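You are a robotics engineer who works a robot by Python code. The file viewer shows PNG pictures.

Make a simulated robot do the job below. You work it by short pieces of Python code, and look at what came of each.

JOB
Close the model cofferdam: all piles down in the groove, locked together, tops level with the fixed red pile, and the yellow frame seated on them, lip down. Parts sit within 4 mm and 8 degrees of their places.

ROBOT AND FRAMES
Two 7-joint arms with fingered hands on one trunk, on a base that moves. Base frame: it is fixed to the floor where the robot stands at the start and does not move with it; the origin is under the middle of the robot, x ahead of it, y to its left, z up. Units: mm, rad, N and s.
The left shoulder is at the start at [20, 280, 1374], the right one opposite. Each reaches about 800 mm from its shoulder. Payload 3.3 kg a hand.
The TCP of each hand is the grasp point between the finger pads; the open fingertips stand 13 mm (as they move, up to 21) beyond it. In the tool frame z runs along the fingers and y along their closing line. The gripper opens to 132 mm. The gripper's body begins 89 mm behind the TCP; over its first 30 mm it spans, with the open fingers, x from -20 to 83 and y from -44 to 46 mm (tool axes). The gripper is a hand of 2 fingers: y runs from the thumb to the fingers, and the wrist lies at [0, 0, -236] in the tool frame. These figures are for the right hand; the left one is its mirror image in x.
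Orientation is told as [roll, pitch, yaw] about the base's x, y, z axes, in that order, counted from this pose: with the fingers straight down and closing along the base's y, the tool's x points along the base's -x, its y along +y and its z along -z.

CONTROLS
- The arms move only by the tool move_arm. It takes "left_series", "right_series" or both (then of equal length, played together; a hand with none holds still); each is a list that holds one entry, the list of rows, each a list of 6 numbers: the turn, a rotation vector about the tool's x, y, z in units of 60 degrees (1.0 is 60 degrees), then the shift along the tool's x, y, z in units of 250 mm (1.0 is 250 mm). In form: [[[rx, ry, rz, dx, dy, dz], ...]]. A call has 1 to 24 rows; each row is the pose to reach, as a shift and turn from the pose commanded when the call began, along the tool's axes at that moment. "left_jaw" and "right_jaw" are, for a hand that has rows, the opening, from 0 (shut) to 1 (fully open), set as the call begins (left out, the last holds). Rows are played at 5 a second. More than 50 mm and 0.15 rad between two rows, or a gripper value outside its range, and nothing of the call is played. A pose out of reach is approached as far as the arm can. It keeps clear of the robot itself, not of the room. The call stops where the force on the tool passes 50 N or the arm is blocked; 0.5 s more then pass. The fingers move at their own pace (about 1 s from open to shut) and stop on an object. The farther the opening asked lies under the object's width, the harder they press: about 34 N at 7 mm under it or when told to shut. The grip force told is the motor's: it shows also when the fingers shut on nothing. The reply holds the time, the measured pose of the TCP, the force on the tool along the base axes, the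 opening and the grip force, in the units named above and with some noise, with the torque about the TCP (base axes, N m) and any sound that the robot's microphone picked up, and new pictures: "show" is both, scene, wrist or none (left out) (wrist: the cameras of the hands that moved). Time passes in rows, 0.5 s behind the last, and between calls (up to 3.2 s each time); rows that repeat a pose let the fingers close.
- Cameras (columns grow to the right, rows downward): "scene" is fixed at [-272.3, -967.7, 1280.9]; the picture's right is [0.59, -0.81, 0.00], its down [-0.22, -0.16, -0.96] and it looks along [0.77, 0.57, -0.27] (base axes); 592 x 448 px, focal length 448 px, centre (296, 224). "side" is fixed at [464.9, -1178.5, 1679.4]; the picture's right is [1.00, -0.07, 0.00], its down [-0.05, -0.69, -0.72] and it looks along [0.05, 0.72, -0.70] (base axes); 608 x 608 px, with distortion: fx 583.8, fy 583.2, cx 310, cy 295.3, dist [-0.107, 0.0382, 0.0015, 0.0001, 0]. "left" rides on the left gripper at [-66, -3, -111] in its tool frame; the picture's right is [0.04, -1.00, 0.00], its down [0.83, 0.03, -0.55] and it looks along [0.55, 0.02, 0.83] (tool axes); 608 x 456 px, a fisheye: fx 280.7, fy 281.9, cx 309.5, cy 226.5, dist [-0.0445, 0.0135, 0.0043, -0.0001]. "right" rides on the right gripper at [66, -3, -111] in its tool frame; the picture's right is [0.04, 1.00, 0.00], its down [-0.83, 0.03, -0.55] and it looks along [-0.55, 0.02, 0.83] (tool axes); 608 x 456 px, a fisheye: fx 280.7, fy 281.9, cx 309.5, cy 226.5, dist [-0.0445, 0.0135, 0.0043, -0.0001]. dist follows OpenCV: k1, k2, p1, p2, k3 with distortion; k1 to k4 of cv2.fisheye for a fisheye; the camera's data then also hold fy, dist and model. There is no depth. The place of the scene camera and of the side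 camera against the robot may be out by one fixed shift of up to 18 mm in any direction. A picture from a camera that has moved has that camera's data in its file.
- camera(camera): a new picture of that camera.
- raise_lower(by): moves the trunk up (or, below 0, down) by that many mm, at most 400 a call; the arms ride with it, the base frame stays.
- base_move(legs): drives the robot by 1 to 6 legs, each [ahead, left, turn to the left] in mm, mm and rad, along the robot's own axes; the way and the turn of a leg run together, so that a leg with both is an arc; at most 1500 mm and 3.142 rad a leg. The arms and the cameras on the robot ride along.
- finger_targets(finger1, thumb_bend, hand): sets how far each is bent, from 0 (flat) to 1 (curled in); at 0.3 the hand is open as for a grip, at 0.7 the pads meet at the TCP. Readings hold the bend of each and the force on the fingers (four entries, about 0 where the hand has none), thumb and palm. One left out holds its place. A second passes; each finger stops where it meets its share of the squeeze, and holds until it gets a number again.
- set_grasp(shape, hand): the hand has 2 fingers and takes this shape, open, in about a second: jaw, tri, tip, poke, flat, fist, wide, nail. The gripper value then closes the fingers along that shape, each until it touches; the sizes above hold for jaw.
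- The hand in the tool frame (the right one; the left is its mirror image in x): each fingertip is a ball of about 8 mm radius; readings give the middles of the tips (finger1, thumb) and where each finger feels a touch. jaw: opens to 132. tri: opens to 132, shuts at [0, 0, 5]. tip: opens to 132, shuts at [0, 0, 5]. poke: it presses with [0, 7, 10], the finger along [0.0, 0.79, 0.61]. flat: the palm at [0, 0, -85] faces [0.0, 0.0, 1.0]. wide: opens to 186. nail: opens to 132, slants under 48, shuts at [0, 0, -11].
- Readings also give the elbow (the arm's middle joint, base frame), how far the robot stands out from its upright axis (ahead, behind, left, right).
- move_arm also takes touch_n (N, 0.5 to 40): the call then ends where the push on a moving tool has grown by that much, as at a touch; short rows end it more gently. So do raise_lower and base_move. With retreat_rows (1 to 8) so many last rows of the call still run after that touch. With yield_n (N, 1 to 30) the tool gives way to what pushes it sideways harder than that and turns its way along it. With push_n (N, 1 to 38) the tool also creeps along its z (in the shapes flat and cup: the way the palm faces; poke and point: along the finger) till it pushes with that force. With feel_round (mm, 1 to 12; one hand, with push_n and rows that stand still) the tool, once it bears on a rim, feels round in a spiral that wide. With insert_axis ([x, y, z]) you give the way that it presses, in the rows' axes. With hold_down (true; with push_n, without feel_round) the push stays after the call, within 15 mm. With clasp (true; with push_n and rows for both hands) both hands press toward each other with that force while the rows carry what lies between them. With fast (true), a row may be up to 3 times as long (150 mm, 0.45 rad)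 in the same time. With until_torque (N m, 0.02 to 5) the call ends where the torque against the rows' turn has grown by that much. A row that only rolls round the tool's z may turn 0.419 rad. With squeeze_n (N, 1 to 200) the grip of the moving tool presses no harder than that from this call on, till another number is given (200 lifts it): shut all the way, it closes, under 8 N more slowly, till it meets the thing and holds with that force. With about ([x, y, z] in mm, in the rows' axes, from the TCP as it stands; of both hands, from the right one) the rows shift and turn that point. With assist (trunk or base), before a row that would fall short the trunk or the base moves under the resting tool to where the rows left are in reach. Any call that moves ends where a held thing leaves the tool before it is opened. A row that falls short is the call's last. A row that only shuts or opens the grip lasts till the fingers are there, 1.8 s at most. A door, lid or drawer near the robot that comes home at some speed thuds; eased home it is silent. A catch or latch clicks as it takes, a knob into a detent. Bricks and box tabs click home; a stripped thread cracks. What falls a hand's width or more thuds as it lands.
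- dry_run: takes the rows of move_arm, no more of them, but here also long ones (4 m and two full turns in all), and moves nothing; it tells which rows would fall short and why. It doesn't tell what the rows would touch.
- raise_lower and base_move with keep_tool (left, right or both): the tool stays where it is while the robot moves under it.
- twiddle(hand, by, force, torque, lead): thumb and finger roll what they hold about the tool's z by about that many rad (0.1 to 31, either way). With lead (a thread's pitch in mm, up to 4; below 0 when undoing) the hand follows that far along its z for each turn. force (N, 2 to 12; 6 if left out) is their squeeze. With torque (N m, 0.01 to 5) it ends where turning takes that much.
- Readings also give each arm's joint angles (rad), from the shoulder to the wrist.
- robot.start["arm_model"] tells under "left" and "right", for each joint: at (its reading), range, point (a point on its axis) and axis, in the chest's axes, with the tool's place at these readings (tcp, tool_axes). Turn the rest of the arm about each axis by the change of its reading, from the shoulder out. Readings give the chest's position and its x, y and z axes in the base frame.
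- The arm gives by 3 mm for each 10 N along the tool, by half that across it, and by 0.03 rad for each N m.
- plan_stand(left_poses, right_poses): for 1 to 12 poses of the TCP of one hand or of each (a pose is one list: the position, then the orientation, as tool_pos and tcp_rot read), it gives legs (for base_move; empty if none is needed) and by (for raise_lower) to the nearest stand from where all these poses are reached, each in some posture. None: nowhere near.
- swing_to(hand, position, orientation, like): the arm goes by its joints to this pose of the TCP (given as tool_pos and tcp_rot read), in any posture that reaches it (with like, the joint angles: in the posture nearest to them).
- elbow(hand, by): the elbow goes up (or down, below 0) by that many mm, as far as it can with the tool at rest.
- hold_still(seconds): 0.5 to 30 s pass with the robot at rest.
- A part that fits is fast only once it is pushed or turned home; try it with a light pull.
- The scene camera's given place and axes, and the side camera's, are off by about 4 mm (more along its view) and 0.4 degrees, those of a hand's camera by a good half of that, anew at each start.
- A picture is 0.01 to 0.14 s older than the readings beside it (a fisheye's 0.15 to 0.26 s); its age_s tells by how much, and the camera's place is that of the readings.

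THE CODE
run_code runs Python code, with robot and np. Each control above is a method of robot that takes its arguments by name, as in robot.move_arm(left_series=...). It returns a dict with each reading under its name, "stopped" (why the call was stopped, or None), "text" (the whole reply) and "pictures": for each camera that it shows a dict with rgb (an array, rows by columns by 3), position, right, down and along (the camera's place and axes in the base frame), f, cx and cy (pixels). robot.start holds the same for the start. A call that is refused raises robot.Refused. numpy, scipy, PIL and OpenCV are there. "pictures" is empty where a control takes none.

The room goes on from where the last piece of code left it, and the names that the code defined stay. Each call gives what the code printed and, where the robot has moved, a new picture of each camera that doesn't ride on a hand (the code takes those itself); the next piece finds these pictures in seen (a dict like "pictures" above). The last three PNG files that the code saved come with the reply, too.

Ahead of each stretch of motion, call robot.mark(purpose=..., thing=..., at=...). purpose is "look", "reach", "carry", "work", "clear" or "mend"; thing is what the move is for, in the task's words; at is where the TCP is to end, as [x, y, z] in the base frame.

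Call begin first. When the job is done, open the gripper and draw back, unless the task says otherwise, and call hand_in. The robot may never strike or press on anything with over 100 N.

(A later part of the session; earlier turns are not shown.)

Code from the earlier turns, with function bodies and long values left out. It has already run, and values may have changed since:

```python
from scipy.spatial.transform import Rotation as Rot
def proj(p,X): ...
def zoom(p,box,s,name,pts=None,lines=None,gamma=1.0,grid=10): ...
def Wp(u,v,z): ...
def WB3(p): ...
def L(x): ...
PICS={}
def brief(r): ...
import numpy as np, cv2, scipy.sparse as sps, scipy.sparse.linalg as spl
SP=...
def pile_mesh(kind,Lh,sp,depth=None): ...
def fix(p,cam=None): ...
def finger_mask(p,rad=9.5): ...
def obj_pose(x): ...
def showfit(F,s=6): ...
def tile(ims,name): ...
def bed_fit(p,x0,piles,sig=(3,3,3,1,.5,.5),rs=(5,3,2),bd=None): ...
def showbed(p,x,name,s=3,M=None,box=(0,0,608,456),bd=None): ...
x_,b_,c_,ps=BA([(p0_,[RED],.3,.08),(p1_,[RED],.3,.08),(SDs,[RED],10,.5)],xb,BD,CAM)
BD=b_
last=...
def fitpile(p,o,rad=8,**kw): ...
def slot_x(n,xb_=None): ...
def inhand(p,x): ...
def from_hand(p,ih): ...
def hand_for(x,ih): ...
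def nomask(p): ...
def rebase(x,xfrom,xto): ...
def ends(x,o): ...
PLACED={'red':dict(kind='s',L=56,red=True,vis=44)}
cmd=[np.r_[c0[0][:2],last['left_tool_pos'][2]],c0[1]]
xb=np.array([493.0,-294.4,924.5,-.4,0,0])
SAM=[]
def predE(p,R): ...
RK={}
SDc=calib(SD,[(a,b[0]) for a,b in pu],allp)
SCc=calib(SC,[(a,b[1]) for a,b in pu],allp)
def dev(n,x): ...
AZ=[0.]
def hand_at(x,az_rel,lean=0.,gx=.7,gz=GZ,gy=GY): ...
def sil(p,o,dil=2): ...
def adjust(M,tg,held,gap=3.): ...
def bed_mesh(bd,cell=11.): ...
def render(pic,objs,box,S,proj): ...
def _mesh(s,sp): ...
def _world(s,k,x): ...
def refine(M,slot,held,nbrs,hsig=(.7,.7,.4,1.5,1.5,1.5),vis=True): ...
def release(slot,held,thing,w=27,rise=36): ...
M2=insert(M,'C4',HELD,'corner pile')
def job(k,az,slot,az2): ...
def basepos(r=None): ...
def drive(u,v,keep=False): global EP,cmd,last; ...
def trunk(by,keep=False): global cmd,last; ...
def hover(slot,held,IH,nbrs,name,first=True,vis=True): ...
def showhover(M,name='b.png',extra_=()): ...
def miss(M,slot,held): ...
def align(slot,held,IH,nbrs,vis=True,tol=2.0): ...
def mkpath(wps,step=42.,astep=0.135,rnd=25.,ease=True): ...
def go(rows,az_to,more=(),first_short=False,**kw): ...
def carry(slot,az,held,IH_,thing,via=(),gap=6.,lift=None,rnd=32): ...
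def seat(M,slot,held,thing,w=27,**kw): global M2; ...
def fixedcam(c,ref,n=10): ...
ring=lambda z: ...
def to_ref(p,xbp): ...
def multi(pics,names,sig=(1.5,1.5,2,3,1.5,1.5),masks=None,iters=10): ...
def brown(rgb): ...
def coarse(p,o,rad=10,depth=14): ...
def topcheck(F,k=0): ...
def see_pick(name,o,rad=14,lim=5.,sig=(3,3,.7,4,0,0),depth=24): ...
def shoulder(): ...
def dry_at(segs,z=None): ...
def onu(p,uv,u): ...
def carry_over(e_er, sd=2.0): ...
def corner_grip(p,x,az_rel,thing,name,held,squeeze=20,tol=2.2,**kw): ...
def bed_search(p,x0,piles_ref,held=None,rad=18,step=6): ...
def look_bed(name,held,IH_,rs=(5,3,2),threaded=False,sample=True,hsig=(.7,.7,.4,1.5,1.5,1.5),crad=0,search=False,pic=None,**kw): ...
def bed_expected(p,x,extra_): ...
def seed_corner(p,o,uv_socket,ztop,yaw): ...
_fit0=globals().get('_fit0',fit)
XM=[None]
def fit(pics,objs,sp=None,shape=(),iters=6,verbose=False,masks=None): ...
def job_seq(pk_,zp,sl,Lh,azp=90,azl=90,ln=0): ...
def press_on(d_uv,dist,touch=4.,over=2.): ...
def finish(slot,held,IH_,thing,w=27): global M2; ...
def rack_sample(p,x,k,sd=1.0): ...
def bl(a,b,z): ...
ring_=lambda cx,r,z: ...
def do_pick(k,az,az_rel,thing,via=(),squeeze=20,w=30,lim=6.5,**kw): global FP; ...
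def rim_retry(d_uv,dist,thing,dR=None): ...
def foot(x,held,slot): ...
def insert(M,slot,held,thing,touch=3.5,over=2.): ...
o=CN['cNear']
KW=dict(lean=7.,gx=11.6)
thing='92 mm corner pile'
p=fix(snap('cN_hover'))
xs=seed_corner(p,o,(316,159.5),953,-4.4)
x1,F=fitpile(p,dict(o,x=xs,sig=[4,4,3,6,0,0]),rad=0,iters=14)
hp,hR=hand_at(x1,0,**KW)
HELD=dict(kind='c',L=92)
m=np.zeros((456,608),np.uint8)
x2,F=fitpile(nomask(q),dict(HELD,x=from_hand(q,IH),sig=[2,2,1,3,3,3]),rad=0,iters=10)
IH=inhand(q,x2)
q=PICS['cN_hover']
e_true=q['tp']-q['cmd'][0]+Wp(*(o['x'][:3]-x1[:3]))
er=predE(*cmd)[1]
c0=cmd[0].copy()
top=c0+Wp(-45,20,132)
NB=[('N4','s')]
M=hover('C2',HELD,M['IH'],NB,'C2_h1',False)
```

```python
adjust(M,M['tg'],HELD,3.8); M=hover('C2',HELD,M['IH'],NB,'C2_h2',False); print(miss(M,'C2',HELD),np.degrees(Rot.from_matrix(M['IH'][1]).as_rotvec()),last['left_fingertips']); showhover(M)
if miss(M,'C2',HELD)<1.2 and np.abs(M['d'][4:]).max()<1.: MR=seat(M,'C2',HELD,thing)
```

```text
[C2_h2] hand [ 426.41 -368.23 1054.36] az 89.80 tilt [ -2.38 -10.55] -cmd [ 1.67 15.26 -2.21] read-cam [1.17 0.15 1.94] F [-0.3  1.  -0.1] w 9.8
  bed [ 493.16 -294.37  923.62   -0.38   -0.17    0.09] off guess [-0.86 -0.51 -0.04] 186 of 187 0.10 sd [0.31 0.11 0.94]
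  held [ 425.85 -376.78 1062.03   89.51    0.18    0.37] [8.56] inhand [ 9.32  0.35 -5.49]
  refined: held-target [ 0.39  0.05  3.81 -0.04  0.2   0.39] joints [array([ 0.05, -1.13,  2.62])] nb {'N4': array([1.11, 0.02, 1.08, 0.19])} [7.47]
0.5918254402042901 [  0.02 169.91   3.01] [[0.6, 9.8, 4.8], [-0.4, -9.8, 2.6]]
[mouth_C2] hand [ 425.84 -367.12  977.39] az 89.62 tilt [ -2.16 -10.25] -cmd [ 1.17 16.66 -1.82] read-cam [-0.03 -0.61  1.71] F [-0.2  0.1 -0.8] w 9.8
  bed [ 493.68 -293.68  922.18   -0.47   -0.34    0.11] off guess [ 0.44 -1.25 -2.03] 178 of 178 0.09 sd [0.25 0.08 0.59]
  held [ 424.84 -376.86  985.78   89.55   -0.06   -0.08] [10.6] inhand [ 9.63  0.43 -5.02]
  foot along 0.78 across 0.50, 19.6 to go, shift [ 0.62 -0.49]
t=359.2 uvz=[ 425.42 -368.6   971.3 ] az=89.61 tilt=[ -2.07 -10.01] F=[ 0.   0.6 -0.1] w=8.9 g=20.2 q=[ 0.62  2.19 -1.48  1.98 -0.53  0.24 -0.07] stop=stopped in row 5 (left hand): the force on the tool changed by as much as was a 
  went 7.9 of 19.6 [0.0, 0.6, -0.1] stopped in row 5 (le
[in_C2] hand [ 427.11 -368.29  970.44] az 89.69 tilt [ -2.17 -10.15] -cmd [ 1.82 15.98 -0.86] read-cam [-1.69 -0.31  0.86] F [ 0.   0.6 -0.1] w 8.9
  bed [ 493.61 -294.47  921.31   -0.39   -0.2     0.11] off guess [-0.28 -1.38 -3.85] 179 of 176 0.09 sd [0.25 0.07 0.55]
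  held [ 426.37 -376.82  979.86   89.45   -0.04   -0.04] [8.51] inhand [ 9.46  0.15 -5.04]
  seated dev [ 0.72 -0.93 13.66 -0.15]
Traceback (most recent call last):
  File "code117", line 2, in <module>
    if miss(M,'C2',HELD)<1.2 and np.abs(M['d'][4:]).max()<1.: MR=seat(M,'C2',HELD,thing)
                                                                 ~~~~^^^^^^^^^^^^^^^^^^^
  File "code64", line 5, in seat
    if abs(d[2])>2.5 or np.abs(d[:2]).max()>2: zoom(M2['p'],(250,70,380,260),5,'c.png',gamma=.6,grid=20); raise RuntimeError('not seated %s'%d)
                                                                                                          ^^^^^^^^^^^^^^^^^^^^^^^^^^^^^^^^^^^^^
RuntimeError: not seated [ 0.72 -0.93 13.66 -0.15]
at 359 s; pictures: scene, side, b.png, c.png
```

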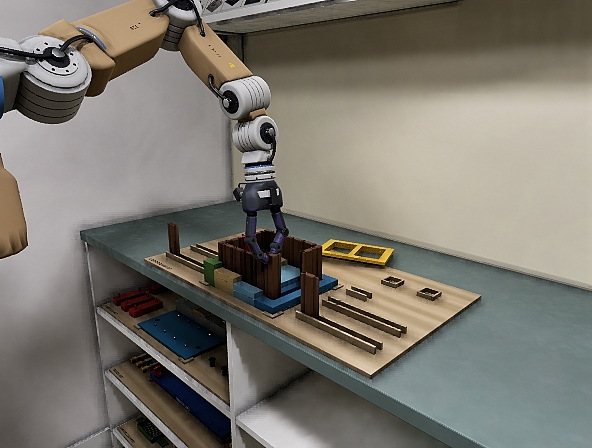

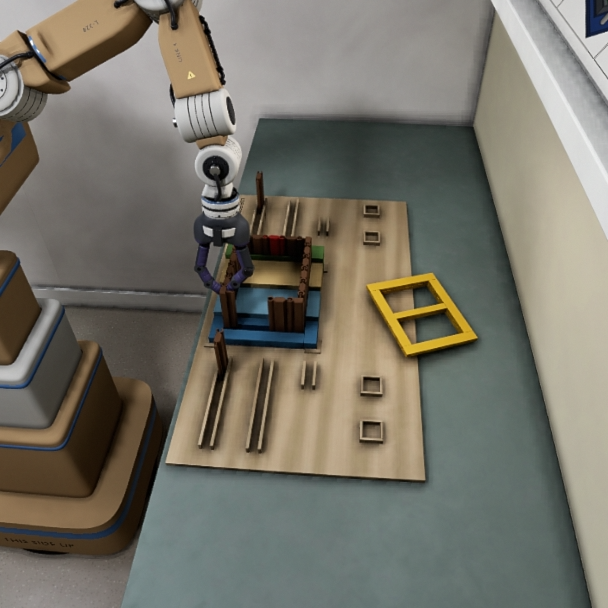

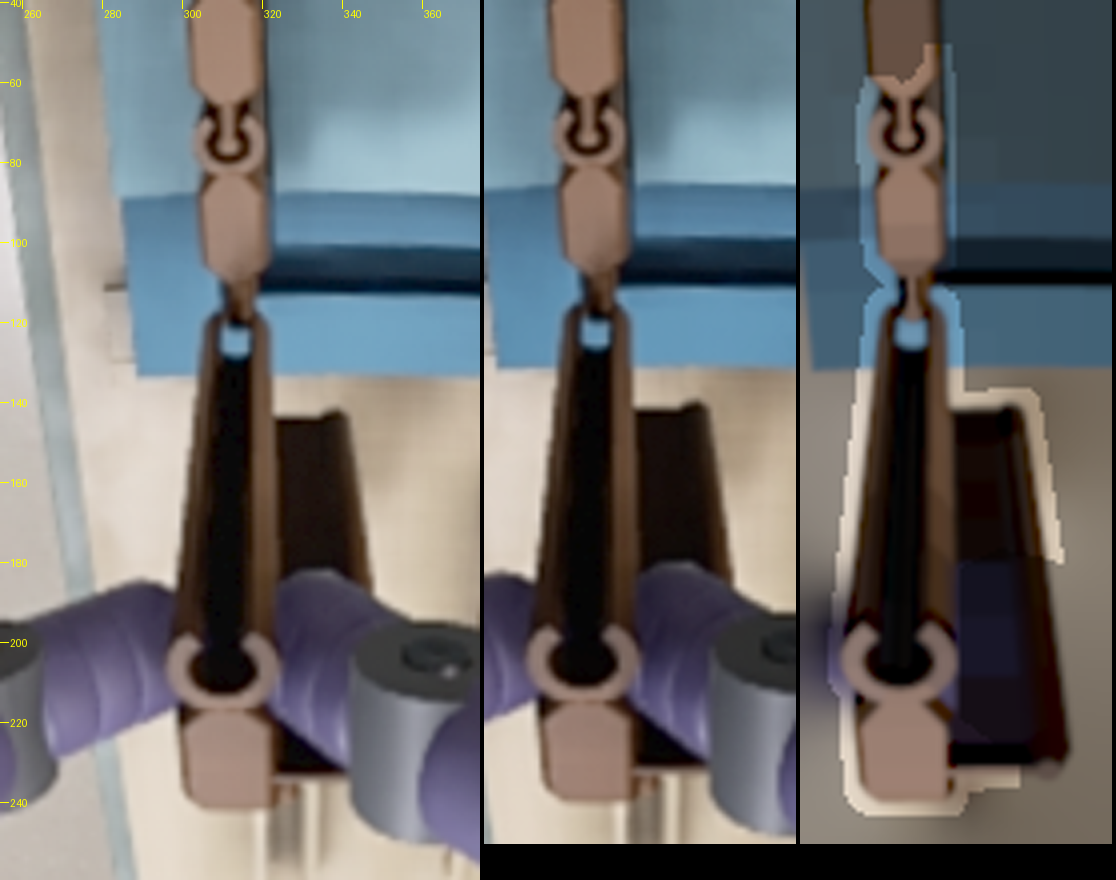

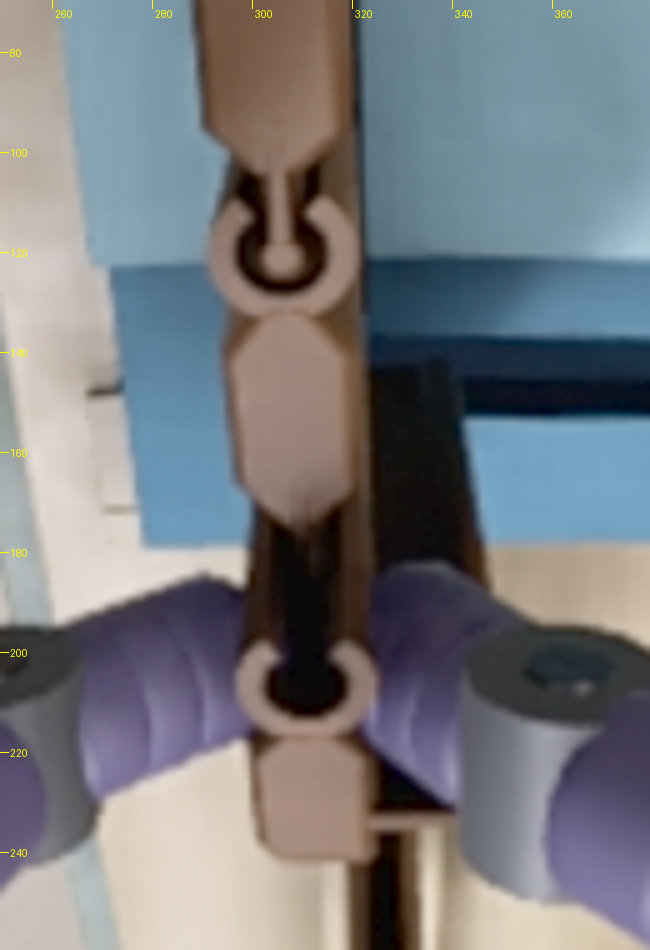

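```python
IHc=M2['IH']
def rimfit(name,slot,held,IHc,nb):
    M3=look_bed(name,held,IHc,threaded=True,sample=False); print(last['left_contact_force'],last['left_torque'])
    pr=to_ref(M3['p'],M3['xbp'])
    objs=[dict(kind='bed',L=0,x=xb,fit=False)]+[dict(kind=PLACED[n]['kind'],L=PLACED[n]['L'],x=PLACED[n]['x'],sig=[.7,.7,.5,1.5,0,0],placed=True,fit=n==nb[0],name=n) for n in nb]+[dict(held,x=M3['xh'],sig=[1,1,1,1,.8,.8],layer=0)]
    fm=finger_mask(M3['p'],8.)&~sil(M3['p'],dict(held,x=rebase(M3['xh'],xb,M3['xbp'])),4)
    F=fit([nomask(pr)],objs,masks=[fm],iters=10); xh=F['x'][-1]; print('nb',dev(nb[0],F['x'][1]),'held',dev(slot,xh),xh[4:],F['sd'][-1],F['rms']); print('foot',foot(xh,held,slot)[:2],'by IH',foot(M3['xh'],held,slot)[:2])
    tile(showfit(F,6),'b.png'); return M3,xh
M3,xh=rimfit('C2_rim','C2',HELD,IHc,['N4','N3'])
S=fixedcam('side',SDc,n=16); C=fixedcam('scene',SCc,n=16)
tile([zoom(S,(205,285,255,345),12,'a.png',gamma=.6),zoom(C,(245,255,295,315),12,'a.png',gamma=.6)],'a.png')
```

```text
[C2_rim] hand [ 426.97 -368.32  970.74] az 89.69 tilt [ -2.14 -10.15] -cmd [ 1.68 15.95 -0.56] read-cam [-1.64 -0.29  0.86] F [-0.2 -0.1 -0.2] w 8.9
  bed [ 493.49 -294.39  921.99   -0.4    -0.29    0.06] off guess [-0.25 -1.27 -3.47] 179 of 175 0.09 sd [0.24 0.07 0.55]
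  held [ 426.39 -377.13  979.26   89.42   -0.01   -0.13] [7.89] inhand [ 9.55  0.16 -4.88]
[-0.2, -0.1, -0.2] [-0.01, 0.0, -0.01]
nb [ 0.95 -0.16  0.48  0.12] held [ 0.46 -0.98 13.11 -0.14] [ 0.6  -0.27] [0.05 0.21 0.26 0.23 0.12 0.34] [8.11]
foot (np.float64(0.8774861427618242), np.float64(-0.046357891479569674)) by IH (np.float64(0.5903710819198981), np.float64(-0.9968061469779603))
at 360 s; pictures: scene, side, b.png, a.png
```

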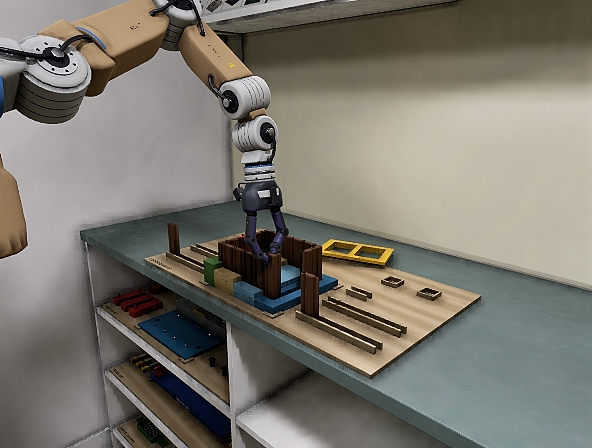

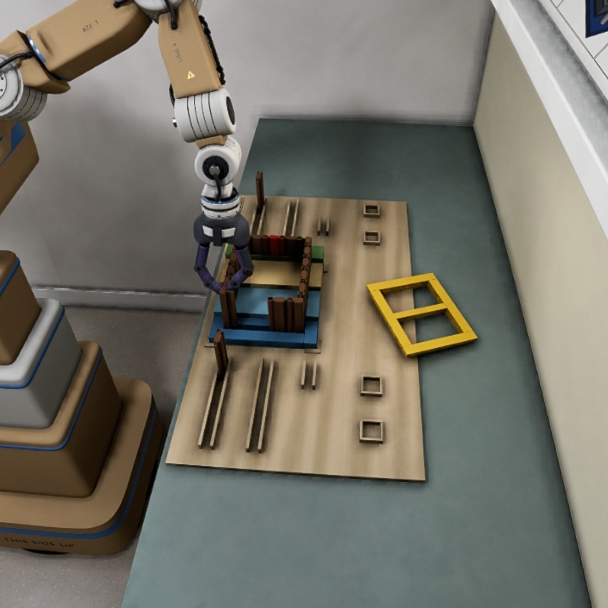

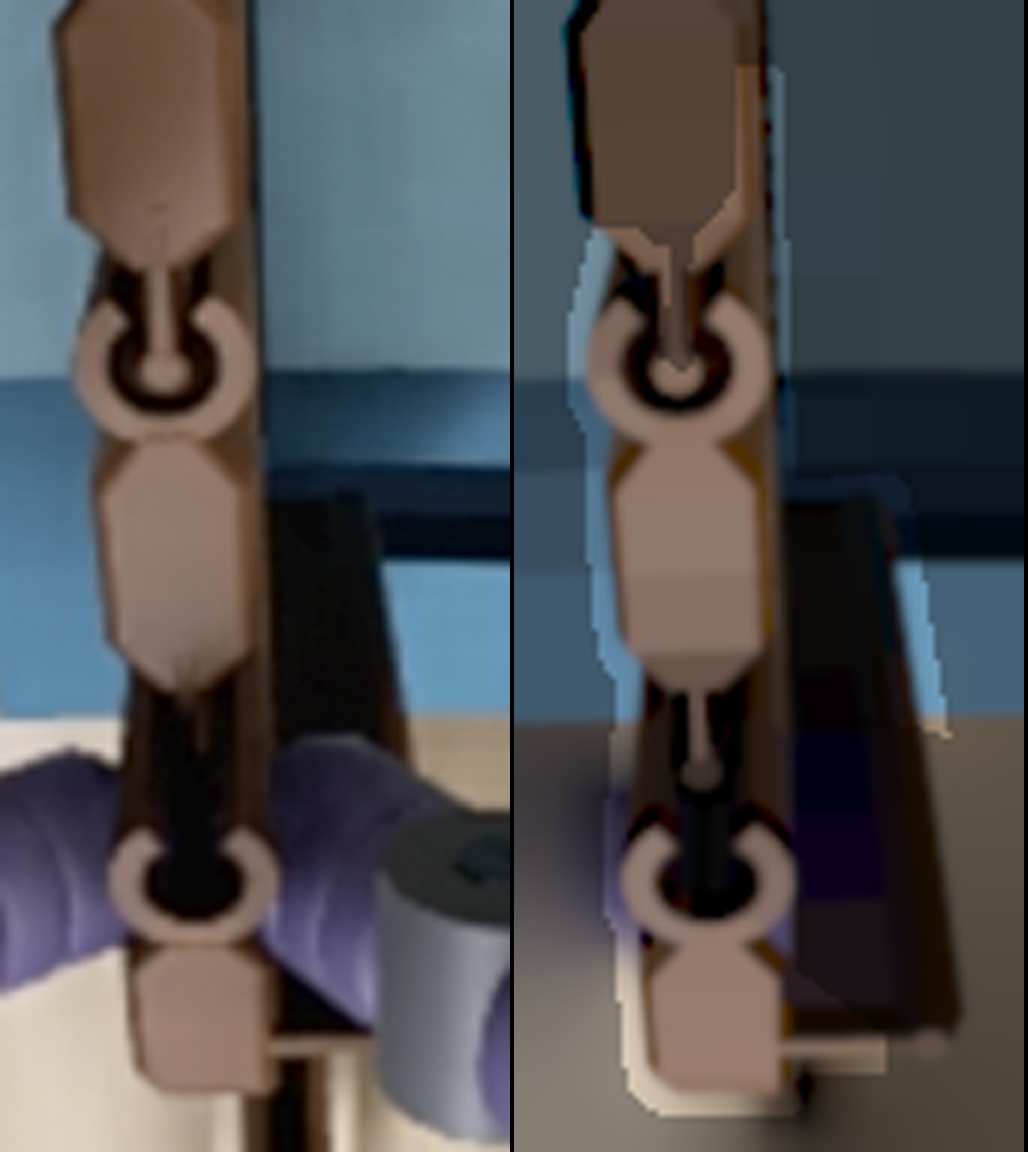

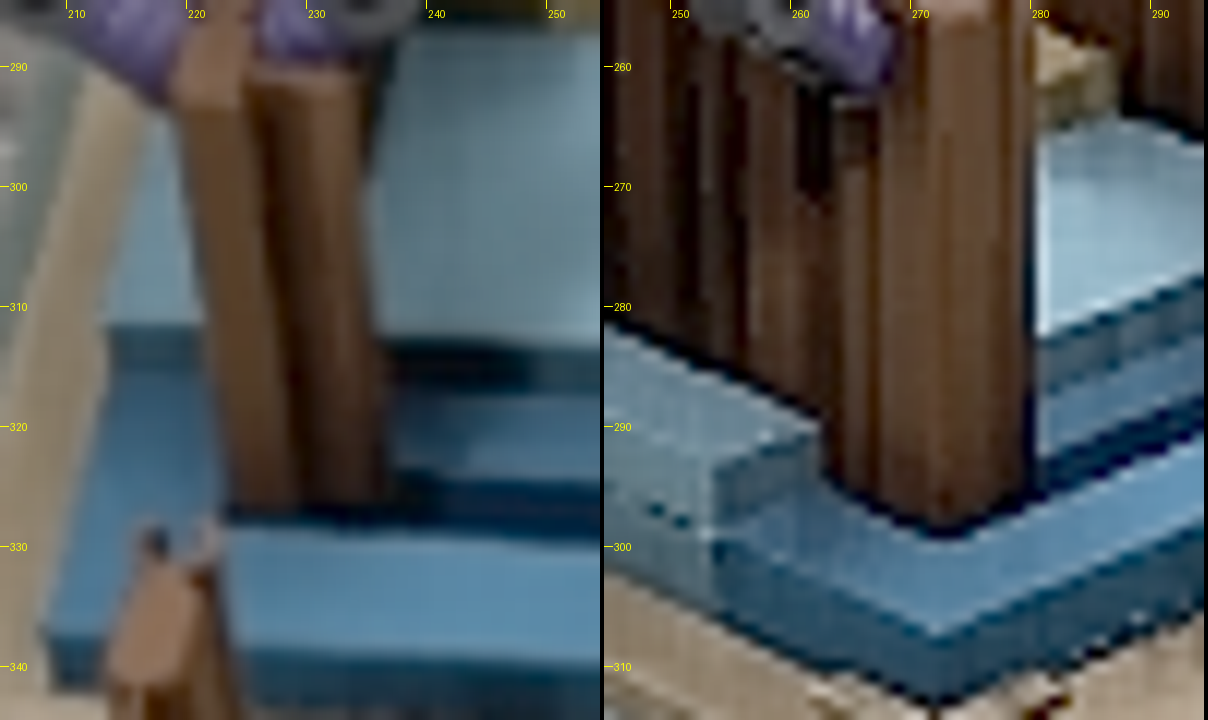

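```python
rim_retry((-.6,-.1),13.1,thing)
MR=finish('C2',HELD,IHc,thing)
```

```text
t=361.6 uvz=[ 425.6  -370.49  972.9 ] az=89.55 tilt=[ -2.03 -10.12] F=[0.3 0.1 0.9] w=8.9 g=20.6 q=[ 0.62  2.19 -1.48  1.98 -0.53  0.24 -0.07] stop=stopped in row 7 (left hand): the force on the tool changed by as much as was aske 
went -1.1814301418778541 [0.3, 0.1, 0.9] stopped in row 7 (le
[in_C2] hand [ 426.2  -367.95  973.  ] az 89.63 tilt [ -1.95 -10.14] -cmd [ 1.09 16.35  0.52] read-cam [-0.6  -2.54 -0.1 ] F [0.3 0.1 0.9] w 8.9
  bed [ 493.47 -293.69  923.81   -0.44   -0.23   -0.2 ] off guess [ 0.32 -0.96 -2.74] 177 of 177 0.09 sd [0.25 0.07 0.57]
  held [ 425.9  -377.7   979.95   89.43    0.05   -0.08] [8.7] inhand [ 9.76  0.18 -4.7 ]
  seated dev [-0.17 -0.47 13.75 -0.17]
Traceback (most recent call last):
  File "code119", line 2, in <module>
    MR=finish('C2',HELD,IHc,thing)
  File "code96", line 7, in finish
    if abs(d[2])>2.5 or np.abs(d[:2]).max()>2: zoom(M2['p'],(250,70,380,260),5,'c.png',gamma=.6,grid=20); raise RuntimeError('not seated %s'%d)
                                                                                                          ^^^^^^^^^^^^^^^^^^^^^^^^^^^^^^^^^^^^^
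RuntimeError: not seated [-0.17 -0.47 13.75 -0.17]
at 362 s; pictures: scene, side, c.png
```

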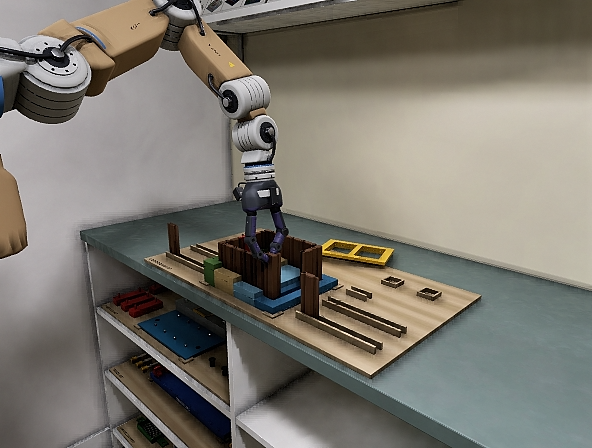

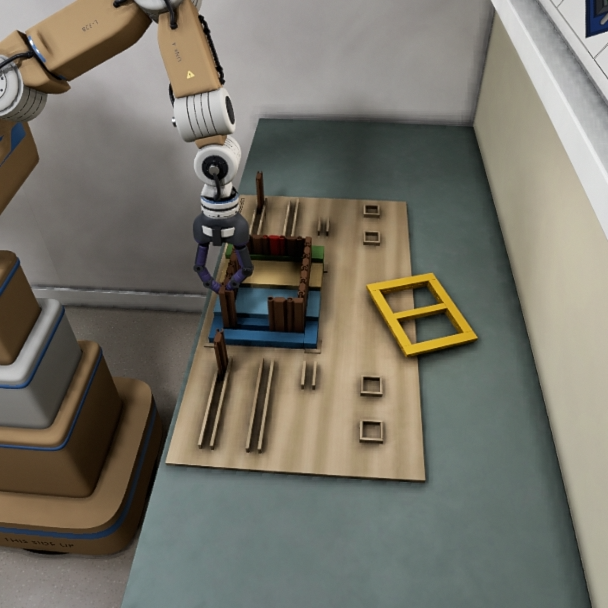

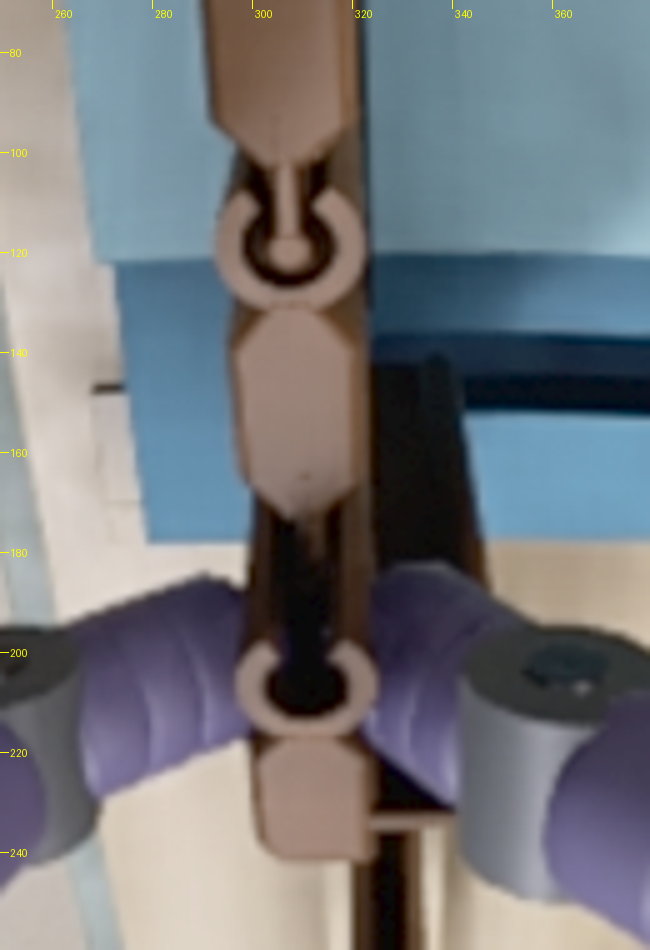

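```python
M3,xh=rimfit('C2_rim2','C2',HELD,IHc,['N4','N3'])
S=fixedcam('side',SDc,n=24); C=fixedcam('scene',SCc,n=24)
def local_cam(p):
    pl=[dict(o) for o in PLACED.values()]+[dict(HELD,x=xh),dict(RK['h'])]
    B_=bed_fit(p,xb,pl,sig=(1.5,1.5,1.5,.3,.2,.2),rs=(2,1.5,1.2)); print(B_['x']-xb,B_['n'],B_['mad']); return to_ref(p,B_['x'])
try:
    S2,C2_=local_cam(S),local_cam(C)
except Exception as e: print('err',e); S2,C2_=S,C
objs=[dict(kind='bed',L=0,x=xb,fit=False)]+[dict(kind=PLACED[n]['kind'],L=PLACED[n]['L'],x=PLACED[n]['x'],placed=True,fit=False,name=n) for n in ('N4','N3','N2','N1')]+[dict(HELD,x=xh,sig=[1,1,1,1,.8,.8],layer=0)]
def cut(p,z):
    m=np.ones(p['rgb'].shape[:2],bool); r=int(proj(p,Wp(426,-380,z))[0][1]); m[r:]=False; return m
mS=cut(S2,950); mS[328:,:223]=True
F=fit([S2,C2_],objs,masks=[mS,cut(C2_,950)],iters=10); x_=F['x'][-1]; print(dev('C2',x_),x_[4:],F['sd'][-1],F['rms'],foot(x_,HELD,'C2')[:2])
tile(showfit(F,10),'a.png')
```

```text
[C2_rim2] hand [ 425.78 -368.47  972.51] az 89.64 tilt [ -2.11 -10.2 ] -cmd [ 0.67 15.82  0.02] read-cam [ 0.25 -0.14  0.49] F [ 0.6 -0.1  1.6] w 8.9
  bed [ 492.97 -294.62  923.29   -0.43   -0.22    0.04] off guess [ 0.23 -1.37 -2.76] 178 of 178 0.10 sd [0.25 0.07 0.56]
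  held [ 425.72 -377.38  979.65   89.23   -0.04   -0.01] [8.01] inhand [ 9.86  0.21 -4.62]
[0.6, -0.1, 1.6] [-0.02, 0.0, 0.0]
nb [ 1.11  0.09  0.28 -0.49] held [ 0.16 -0.29 13.43 -0.35] [ 0.39 -0.21] [0.06 0.24 0.28 0.25 0.14 0.35] [7.75]
foot (np.float64(0.4526826189387792), np.float64(0.291729925485634)) by IH (np.float64(0.12037635840185824), np.float64(-0.4074012517491875))
[-0.02 -0.16  0.15 -0.12  0.04 -0.04] 223 0.07357416648261648
[-0.25 -0.04  0.02 -0.02  0.06 -0.05] 128 0.09121398101342133
Traceback (most recent call last):
  File "code120", line 13, in <module>
    F=fit([S2,C2_],objs,masks=[mS,cut(C2_,950)],iters=10); x_=F['x'][-1]; print(dev('C2',x_),x_[4:],F['sd'][-1],F['rms'],foot(x_,HELD,'C2')[:2])
  File "code90", line 5, in fit
    masks=[XM[0] if (masks is None or masks[i] is None) else (masks[i]|XM[0]) for i in range(len(pics))]
                                                              ~~~~~~~~^~~~~~
ValueError: operands could not be broadcast together with shapes (608,608) (456,608)
at 362 s; pictures: scene, side, b.png
```

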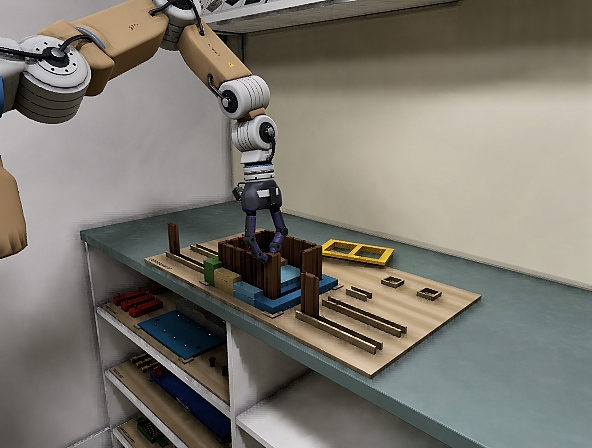

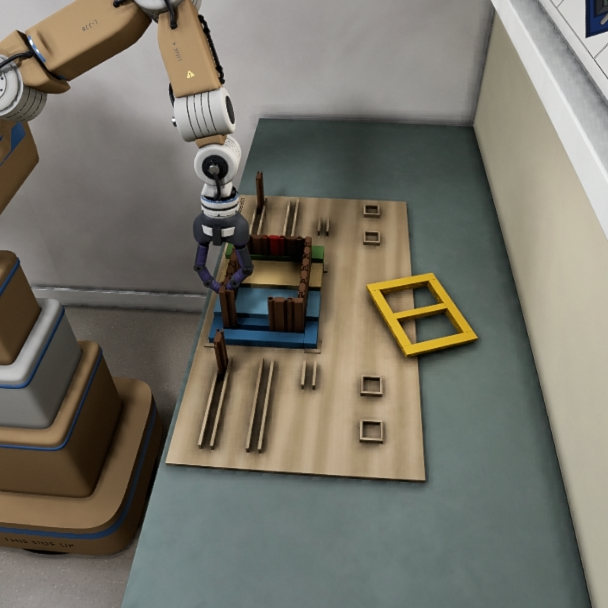

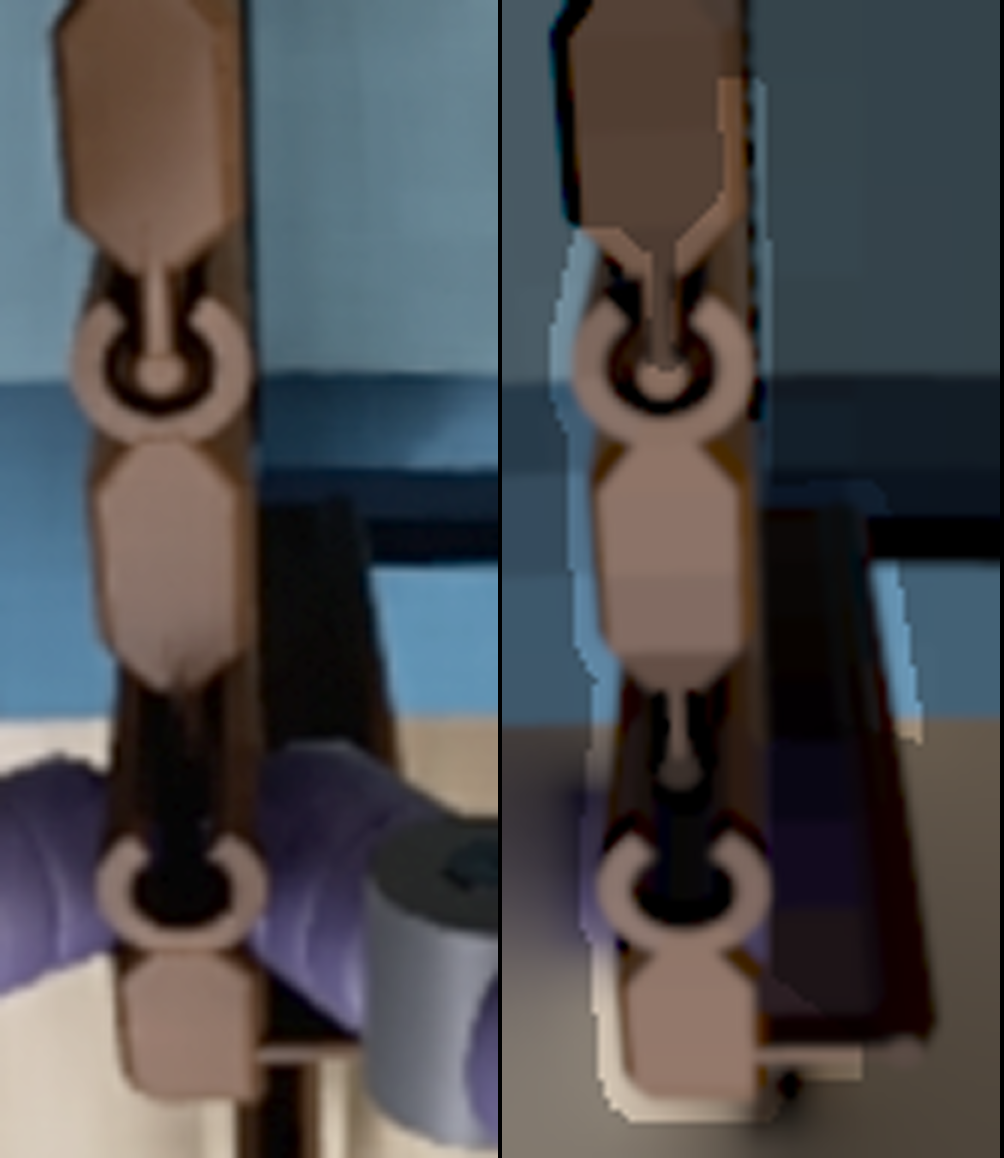

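```python
F=_fit0([S2,C2_],objs,masks=[mS,cut(C2_,950)],iters=10); x_=F['x'][-1]; print(dev('C2',x_),x_[4:],F['sd'][-1],F['rms'],foot(x_,HELD,'C2')[:2],ends(x_,HELD))
tile(showfit(F,10),'a.png')
r=robot.hold_still(seconds=2.); print(r['left_contact_force'],r['left_torque'],r['text'][:700])
Q,K=pile_mesh('c',92,SP,None); Q=Q.reshape(-1,3); b=Q[Q[:,2]<-91.9]; print(b[:,:2].min(0),b[:,:2].max(0)); b=Q[Q[:,2]>-.1]; print(b[:,:2].min(0),b[:,:2].max(0))
```

```text
[ 0.55 -0.26 13.56 -0.25] [-0.06 -0.16] [0.56 0.64 0.97 0.98 0.57 0.61] [1.63, 8.56] (np.float64(0.7747306610609582), np.float64(-0.3936532549464665)) {'bt': array([ 442.36, -377.17,  979.77]), 'st': array([ 425.89, -360.31,  979.8 ]), 'bb': array([ 442.46, -376.91,  887.77]), 'sb': array([ 425.99, -360.06,  887.8 ])}
[-1.2, -0.4, 2.3] [-0.01, -0.01, -0.01] time_s: 364.1
left_tool_pos: [368.3, -426.7, 973.0]
left_tcp_rot: [0.034, 0.178, 1.418]
left_contact_force: [-1.2, -0.4, 2.3]
left_mean force: [0.07, -0.15, 1.37]
left_torque: [-0.01, -0.01, -0.01]
left_width: 8.9
left_gripper_force: 20.3
left_shape: jaw
left_bend: [0.7, 0.68]
left_finger forces: [17.9, 0.0, 0.0, 0.0, 17.9, 0.0]
left_fingertips: [[-0.6, 9.5, 3.7], [-0.4, -9.8, 2.6]]
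left_touch: [[-0.2, 5.6, 4.0], [-0.6, -4.7, 2.4]]
left_joint angles: [0.623, 2.19, -1.48, 1.984, -0.525, 0.237, -0.068]
left_elbow: [320.6, -240.1, 1416.4]
right_tool_pos: [-631.2, -427.4, 1126.7]
right_tcp_rot: [-0.001, 0.003, -1.709]
right_contact_force: [0.4, -0.4, -0.1]
right_mean force: [-0.03, 0.07, 0.07]
r
[ -4.85 -18.13] [21.64  5.99]
[ -4.85 -18.13] [21.64  5.99]
at 364 s; pictures: scene, side, a.png
```

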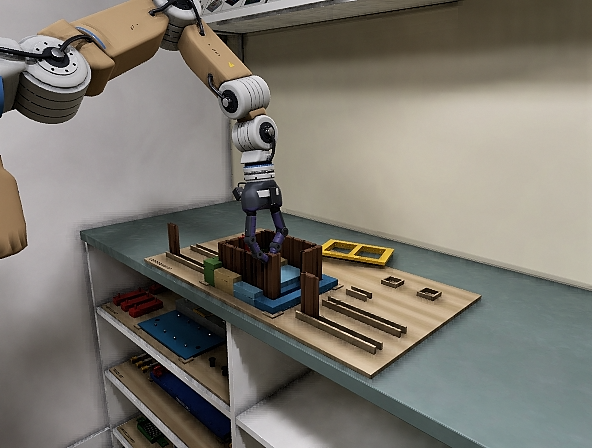

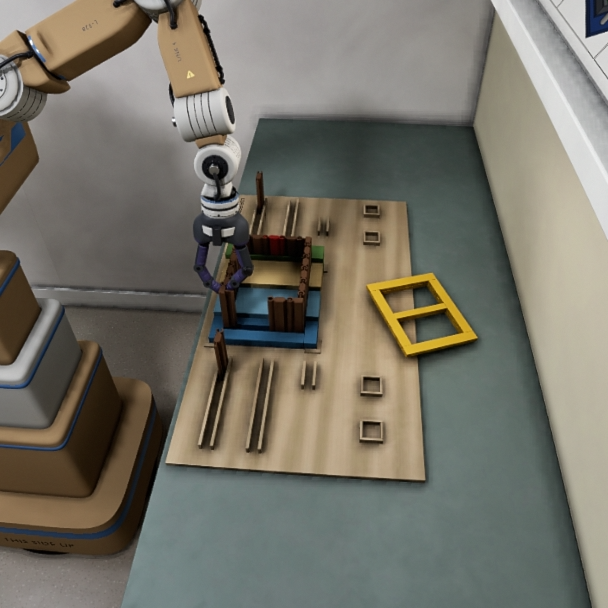

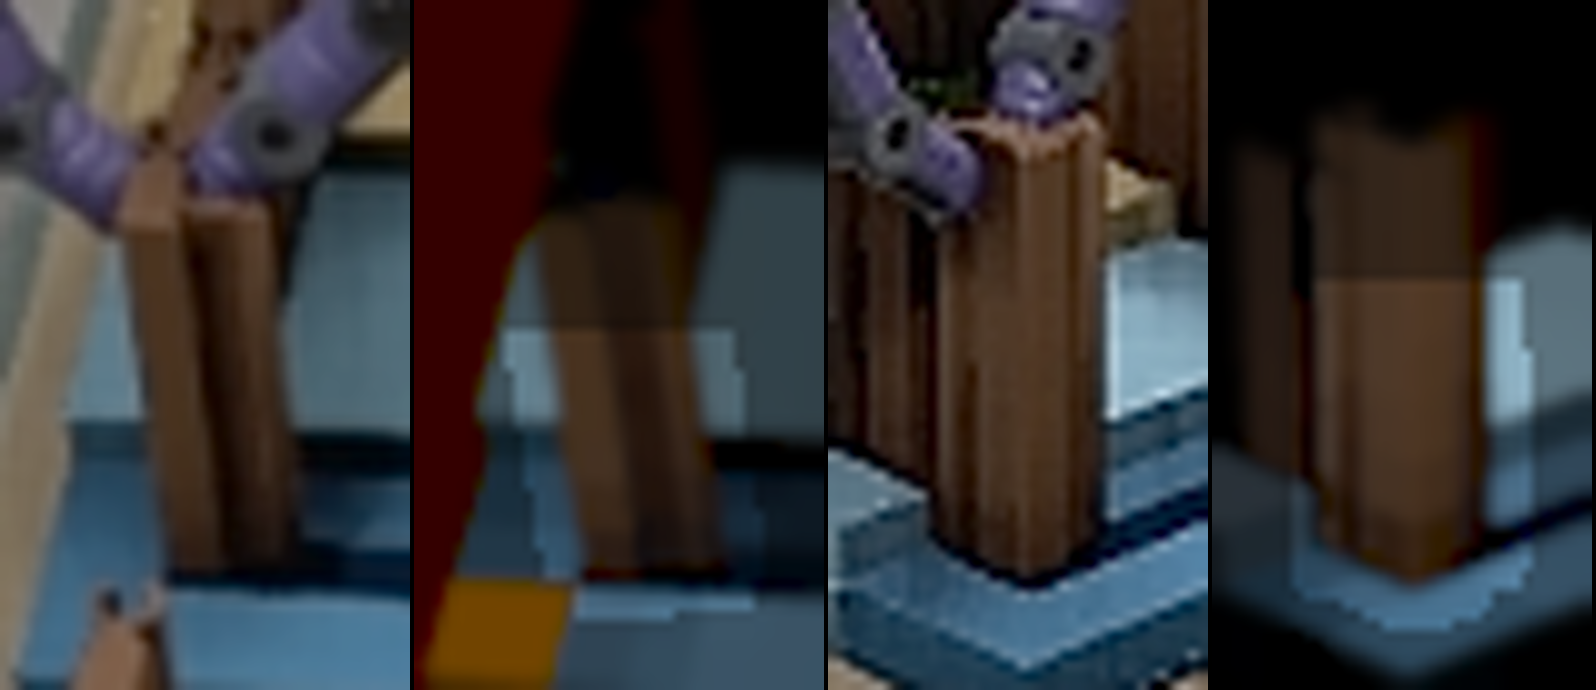

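```python
for nm,pp_,mm in (('side',[S2],[mS]),('both',[S2,C2_],[mS,cut(C2_,950)])):
    objs[-1]=dict(HELD,x=x_,sig=[4,4 if nm=='both' else .3,.3,.3,3,3 if nm=='both' else .3],layer=0)
    F=_fit0(pp_,objs,masks=mm,iters=14); xx=F['x'][-1]; print(nm,dev('C2',xx),xx[4:],F['rms'],foot(xx,HELD,'C2')[:2])
def edge_rows(p,rows,c0,sgn,ch=2,half=3):
    out=[]
    for r,c in zip(rows,c0):
        a=p['rgb'][r,:,ch].astype(float)**2.2; i=int(round(c)); seg=a[i-half:i+half+1]; lo,hi=seg[0],seg[-1]
        f=(seg-hi)/(lo-hi); out.append(i-half-.5+f.sum())
    return np.array(out)
t,R=obj_pose(M3['xh'])
def sil_cols(p,x,rows):
    t,R=obj_pose(x); Q,K=pile_mesh('c',92,SP,None); P=Q.reshape(-1,3); P=P[(P[:,2]<-4)&(P[:,2]>-88.6)][:,:2]; P=np.unique(P.round(2),axis=0); lo=[];hi=[]
    a=proj(p,np.c_[P,np.zeros(len(P))]@R.T+t); b=proj(p,np.c_[P,np.full(len(P),-92.)]@R.T+t)
    for r in rows:
        f=(r-a[:,1])/(b[:,1]-a[:,1]); ok=(f>0)&(f<1); c=(a[:,0]+f*(b[:,0]-a[:,0]))[ok]; lo.append(c.min()); hi.append(c.max())
    return np.array(lo),np.array(hi)
rows=np.arange(299,326); lo,hi=sil_cols(S2,M3['xh'],rows)
print('left ',(edge_rows(S2,rows,lo,1,half=2)-lo).round(2)); print('right',(edge_rows(S2,rows,hi,1,half=2)-hi).round(2))
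# the bed's own edges by the same method
tb,Rb=obj_pose(xb)
for nm,a,b0,b1,z in (('dark step outer',-BD['A']-BD['rw'],-62,-100,-35.7),('light step outer',-BD['A']-BD['rw'],-5,-55,-23.8)):
    q=proj(S2,np.array([tb+Rb@[a,b0,z],tb+Rb@[a,b1,z]])); rr=np.arange(int(q[0,1])+2,int(q[1,1])-1); cc=np.interp(rr,q[:,1],q[:,0]); print(nm,np.median(edge_rows(S2,rr,cc,1,ch=0,half=2)-cc))
zoom(S2,(205,285,250,340),18,'a.png',gamma=.7,lines=[np.array([tb+Rb@[-BD['A']-BD['gw'],-57.7,-35.7],tb+Rb@[-BD['A']-BD['gw'],-BD['B']-BD['gw'],-35.7],tb+Rb@[-20,-BD['B']-BD['gw'],-35.7]]),np.array([t+R@[-4.85,5,0],t+R@[-4.85,5,-92],t+R@[-4.85,-5,-92],t+R@[-4.85,-5,0]])])
```

```text
side [ 0.56 -0.86 13.56 -0.25] [ 0.65 -0.16] [1.6] (np.float64(0.7787608802292186), np.float64(0.15268395835125825))
both [ 0.74 -0.73 13.57 -0.25] [0.44 0.05] [1.6, 8.55] (np.float64(0.6295635586220111), np.float64(-0.05325569616877423))
left  [ 0.36  0.24  0.1   0.13  0.01 -0.01 -0.02 -0.06 -0.11  0.03 -0.06 -0.11 -0.18 -0.34 -0.37 -0.47 -0.38  0.07 -0.11 -0.36 -0.43 -0.53 -0.65 -0.32 -0.38 -0.48
 -0.59]
right [ 1.63  1.22  0.93  0.59  0.38  0.41  0.46  0.39  0.34  0.31  0.38  0.34  0.46  0.45  1.15 -0.88 -0.44 -1.12 -1.21 -0.01  0.44  0.34  0.26  0.19  0.19  0.39
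  1.55]
dark step outer -0.8685015992531078
light step outer 0.49850453411762885
at 364 s; pictures: a.png
```

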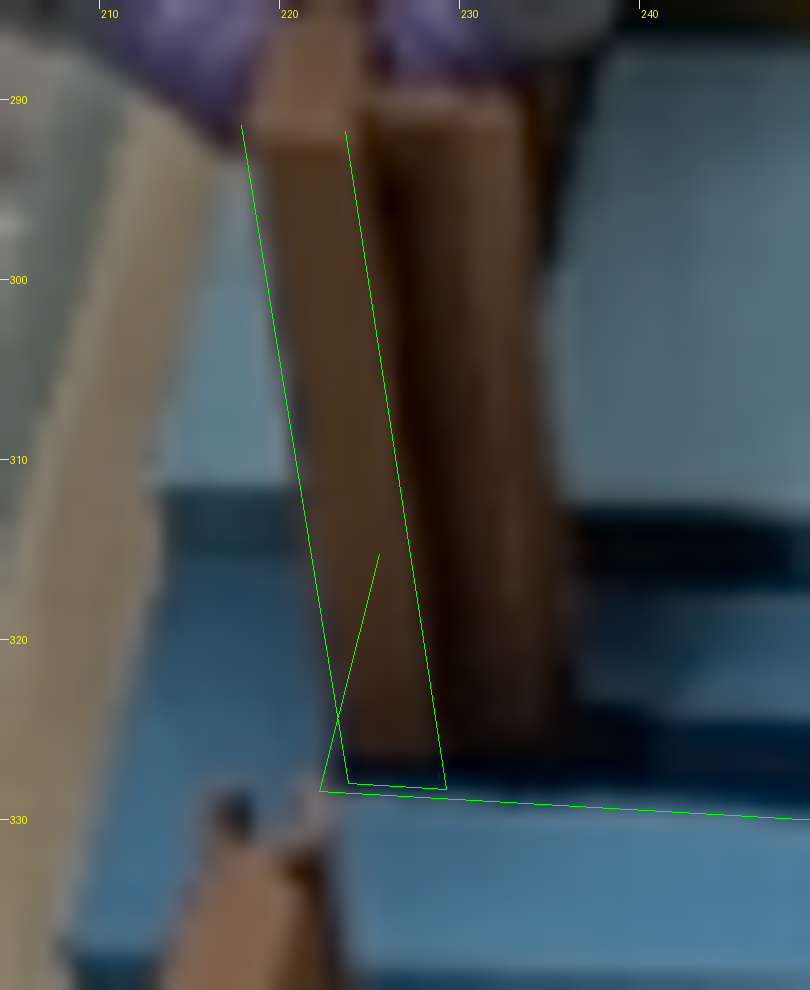

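```python
rim_retry((-.8,.5),13.4,thing)
MR=finish('C2',HELD,IHc,thing)
```

```text
t=366.0 uvz=[ 424.33 -368.05  974.3 ] az=89.55 tilt=[ -2.03 -10.12] F=[-0.3  0.   0.5] w=8.8 g=19.8 q=[ 0.62  2.19 -1.48  1.99 -0.52  0.24 -0.07] stop=stopped in row 7 (left hand): the force on the tool changed by as much as was a 
went -1.8185698581221459 [-0.3, 0.0, 0.5] stopped in row 7 (le
[in_C2] hand [ 426.17 -366.61  971.51] az 89.71 tilt [ -2.11 -10.2 ] -cmd [ 1.86 17.19 -2.79] read-cam [-1.84 -1.44  2.79] F [-0.3  0.   0.5] w 8.8
  bed [ 494.24 -293.32  921.72   -0.39   -0.31    0.1 ] off guess [ 0.31 -1.42 -1.51] 178 of 177 0.09 sd [0.25 0.07 0.57]
  held [ 424.85 -376.46  980.32   89.35   -0.08   -0.1 ] [7.95] inhand [ 9.51  0.11 -4.97]
  seated dev [ 1.07  0.59 14.12 -0.25]
Traceback (most recent call last):
  File "code123", line 2, in <module>
    MR=finish('C2',HELD,IHc,thing)
  File "code96", line 7, in finish
    if abs(d[2])>2.5 or np.abs(d[:2]).max()>2: zoom(M2['p'],(250,70,380,260),5,'c.png',gamma=.6,grid=20); raise RuntimeError('not seated %s'%d)
                                                                                                          ^^^^^^^^^^^^^^^^^^^^^^^^^^^^^^^^^^^^^
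RuntimeError: not seated [ 1.07  0.59 14.12 -0.25]
at 366 s; pictures: scene, side, c.png
```

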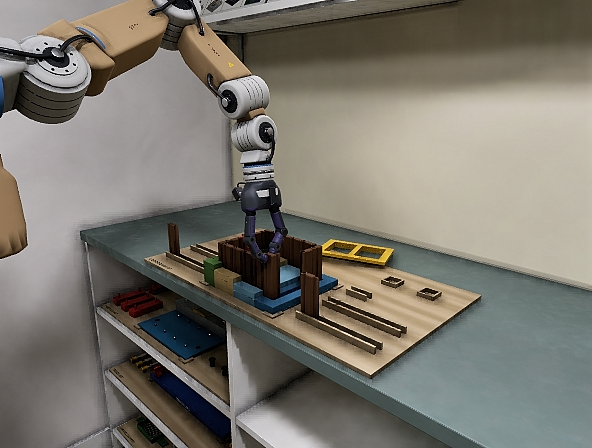

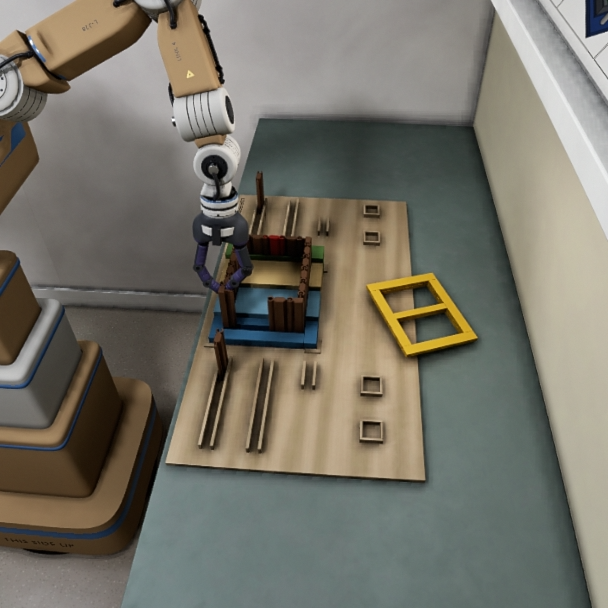

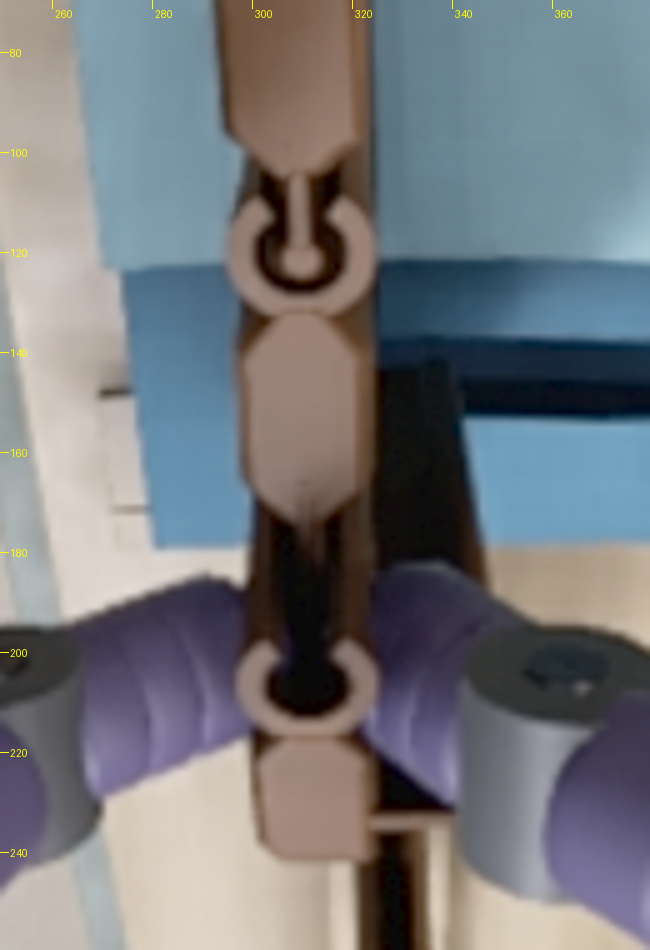

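```python
M3,xh=rimfit('C2_rim3','C2',HELD,IHc,['N4','N3'])
print([k for k in last.keys() if k.startswith('left')]); print(last['left_mean force'])
ims=[]
for n in ('rel_N2','rel_N3','rel_D3','C2_h0'):
    q=fix(PICS[n]); Bq=bed_search(q,np.r_[xb[:2],xb[2:]],[]) if False else None
    c=proj(q,Wp(430,-372,886))[0]; box=(int(c[0])-35,int(c[1])-35,int(c[0])+35,int(c[1])+35); ims.append(zoom(q,box,5,'a.png',gamma=.5,grid=0))
tile(ims,'a.png')
```

```text
[C2_rim3] hand [ 426.16 -366.71  971.51] az 89.70 tilt [ -2.13 -10.2 ] -cmd [ 1.85 17.09 -2.79] read-cam [-1.81 -1.44  2.79] F [0.3 0.6 0.5] w 8.9
  bed [ 494.4  -293.6   922.19   -0.4    -0.25    0.05] off guess [ 0.49 -1.61 -1.04] 176 of 176 0.10 sd [0.25 0.07 0.57]
  held [ 424.43 -376.51  979.81   89.08   -0.02   -0.04] [7.84] inhand [ 9.78  0.4  -4.73]
[0.3, 0.6, 0.5] [0.02, 0.03, 0.03]
nb [ 1.29  0.52  0.5  -2.05] held [ 1.07  0.97 13.72 -0.28] [0.24 0.13] [0.05 0.21 0.26 0.24 0.12 0.35] [8.19]
foot (np.float64(0.8219767512296063), np.float64(1.3065914955314013)) by IH (np.float64(1.001652286219654), np.float64(0.8998799461462597))
['left_tool_pos', 'left_tcp_rot', 'left_contact_force', 'left_mean force', 'left_torque', 'left_width', 'left_gripper_force', 'left_shape', 'left_bend', 'left_finger forces', 'left_fingertips', 'left_touch', 'left_joint angles', 'left_elbow']
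[-0.16, 0.18, 0.82]
at 367 s; pictures: scene, side, b.png, a.png
```

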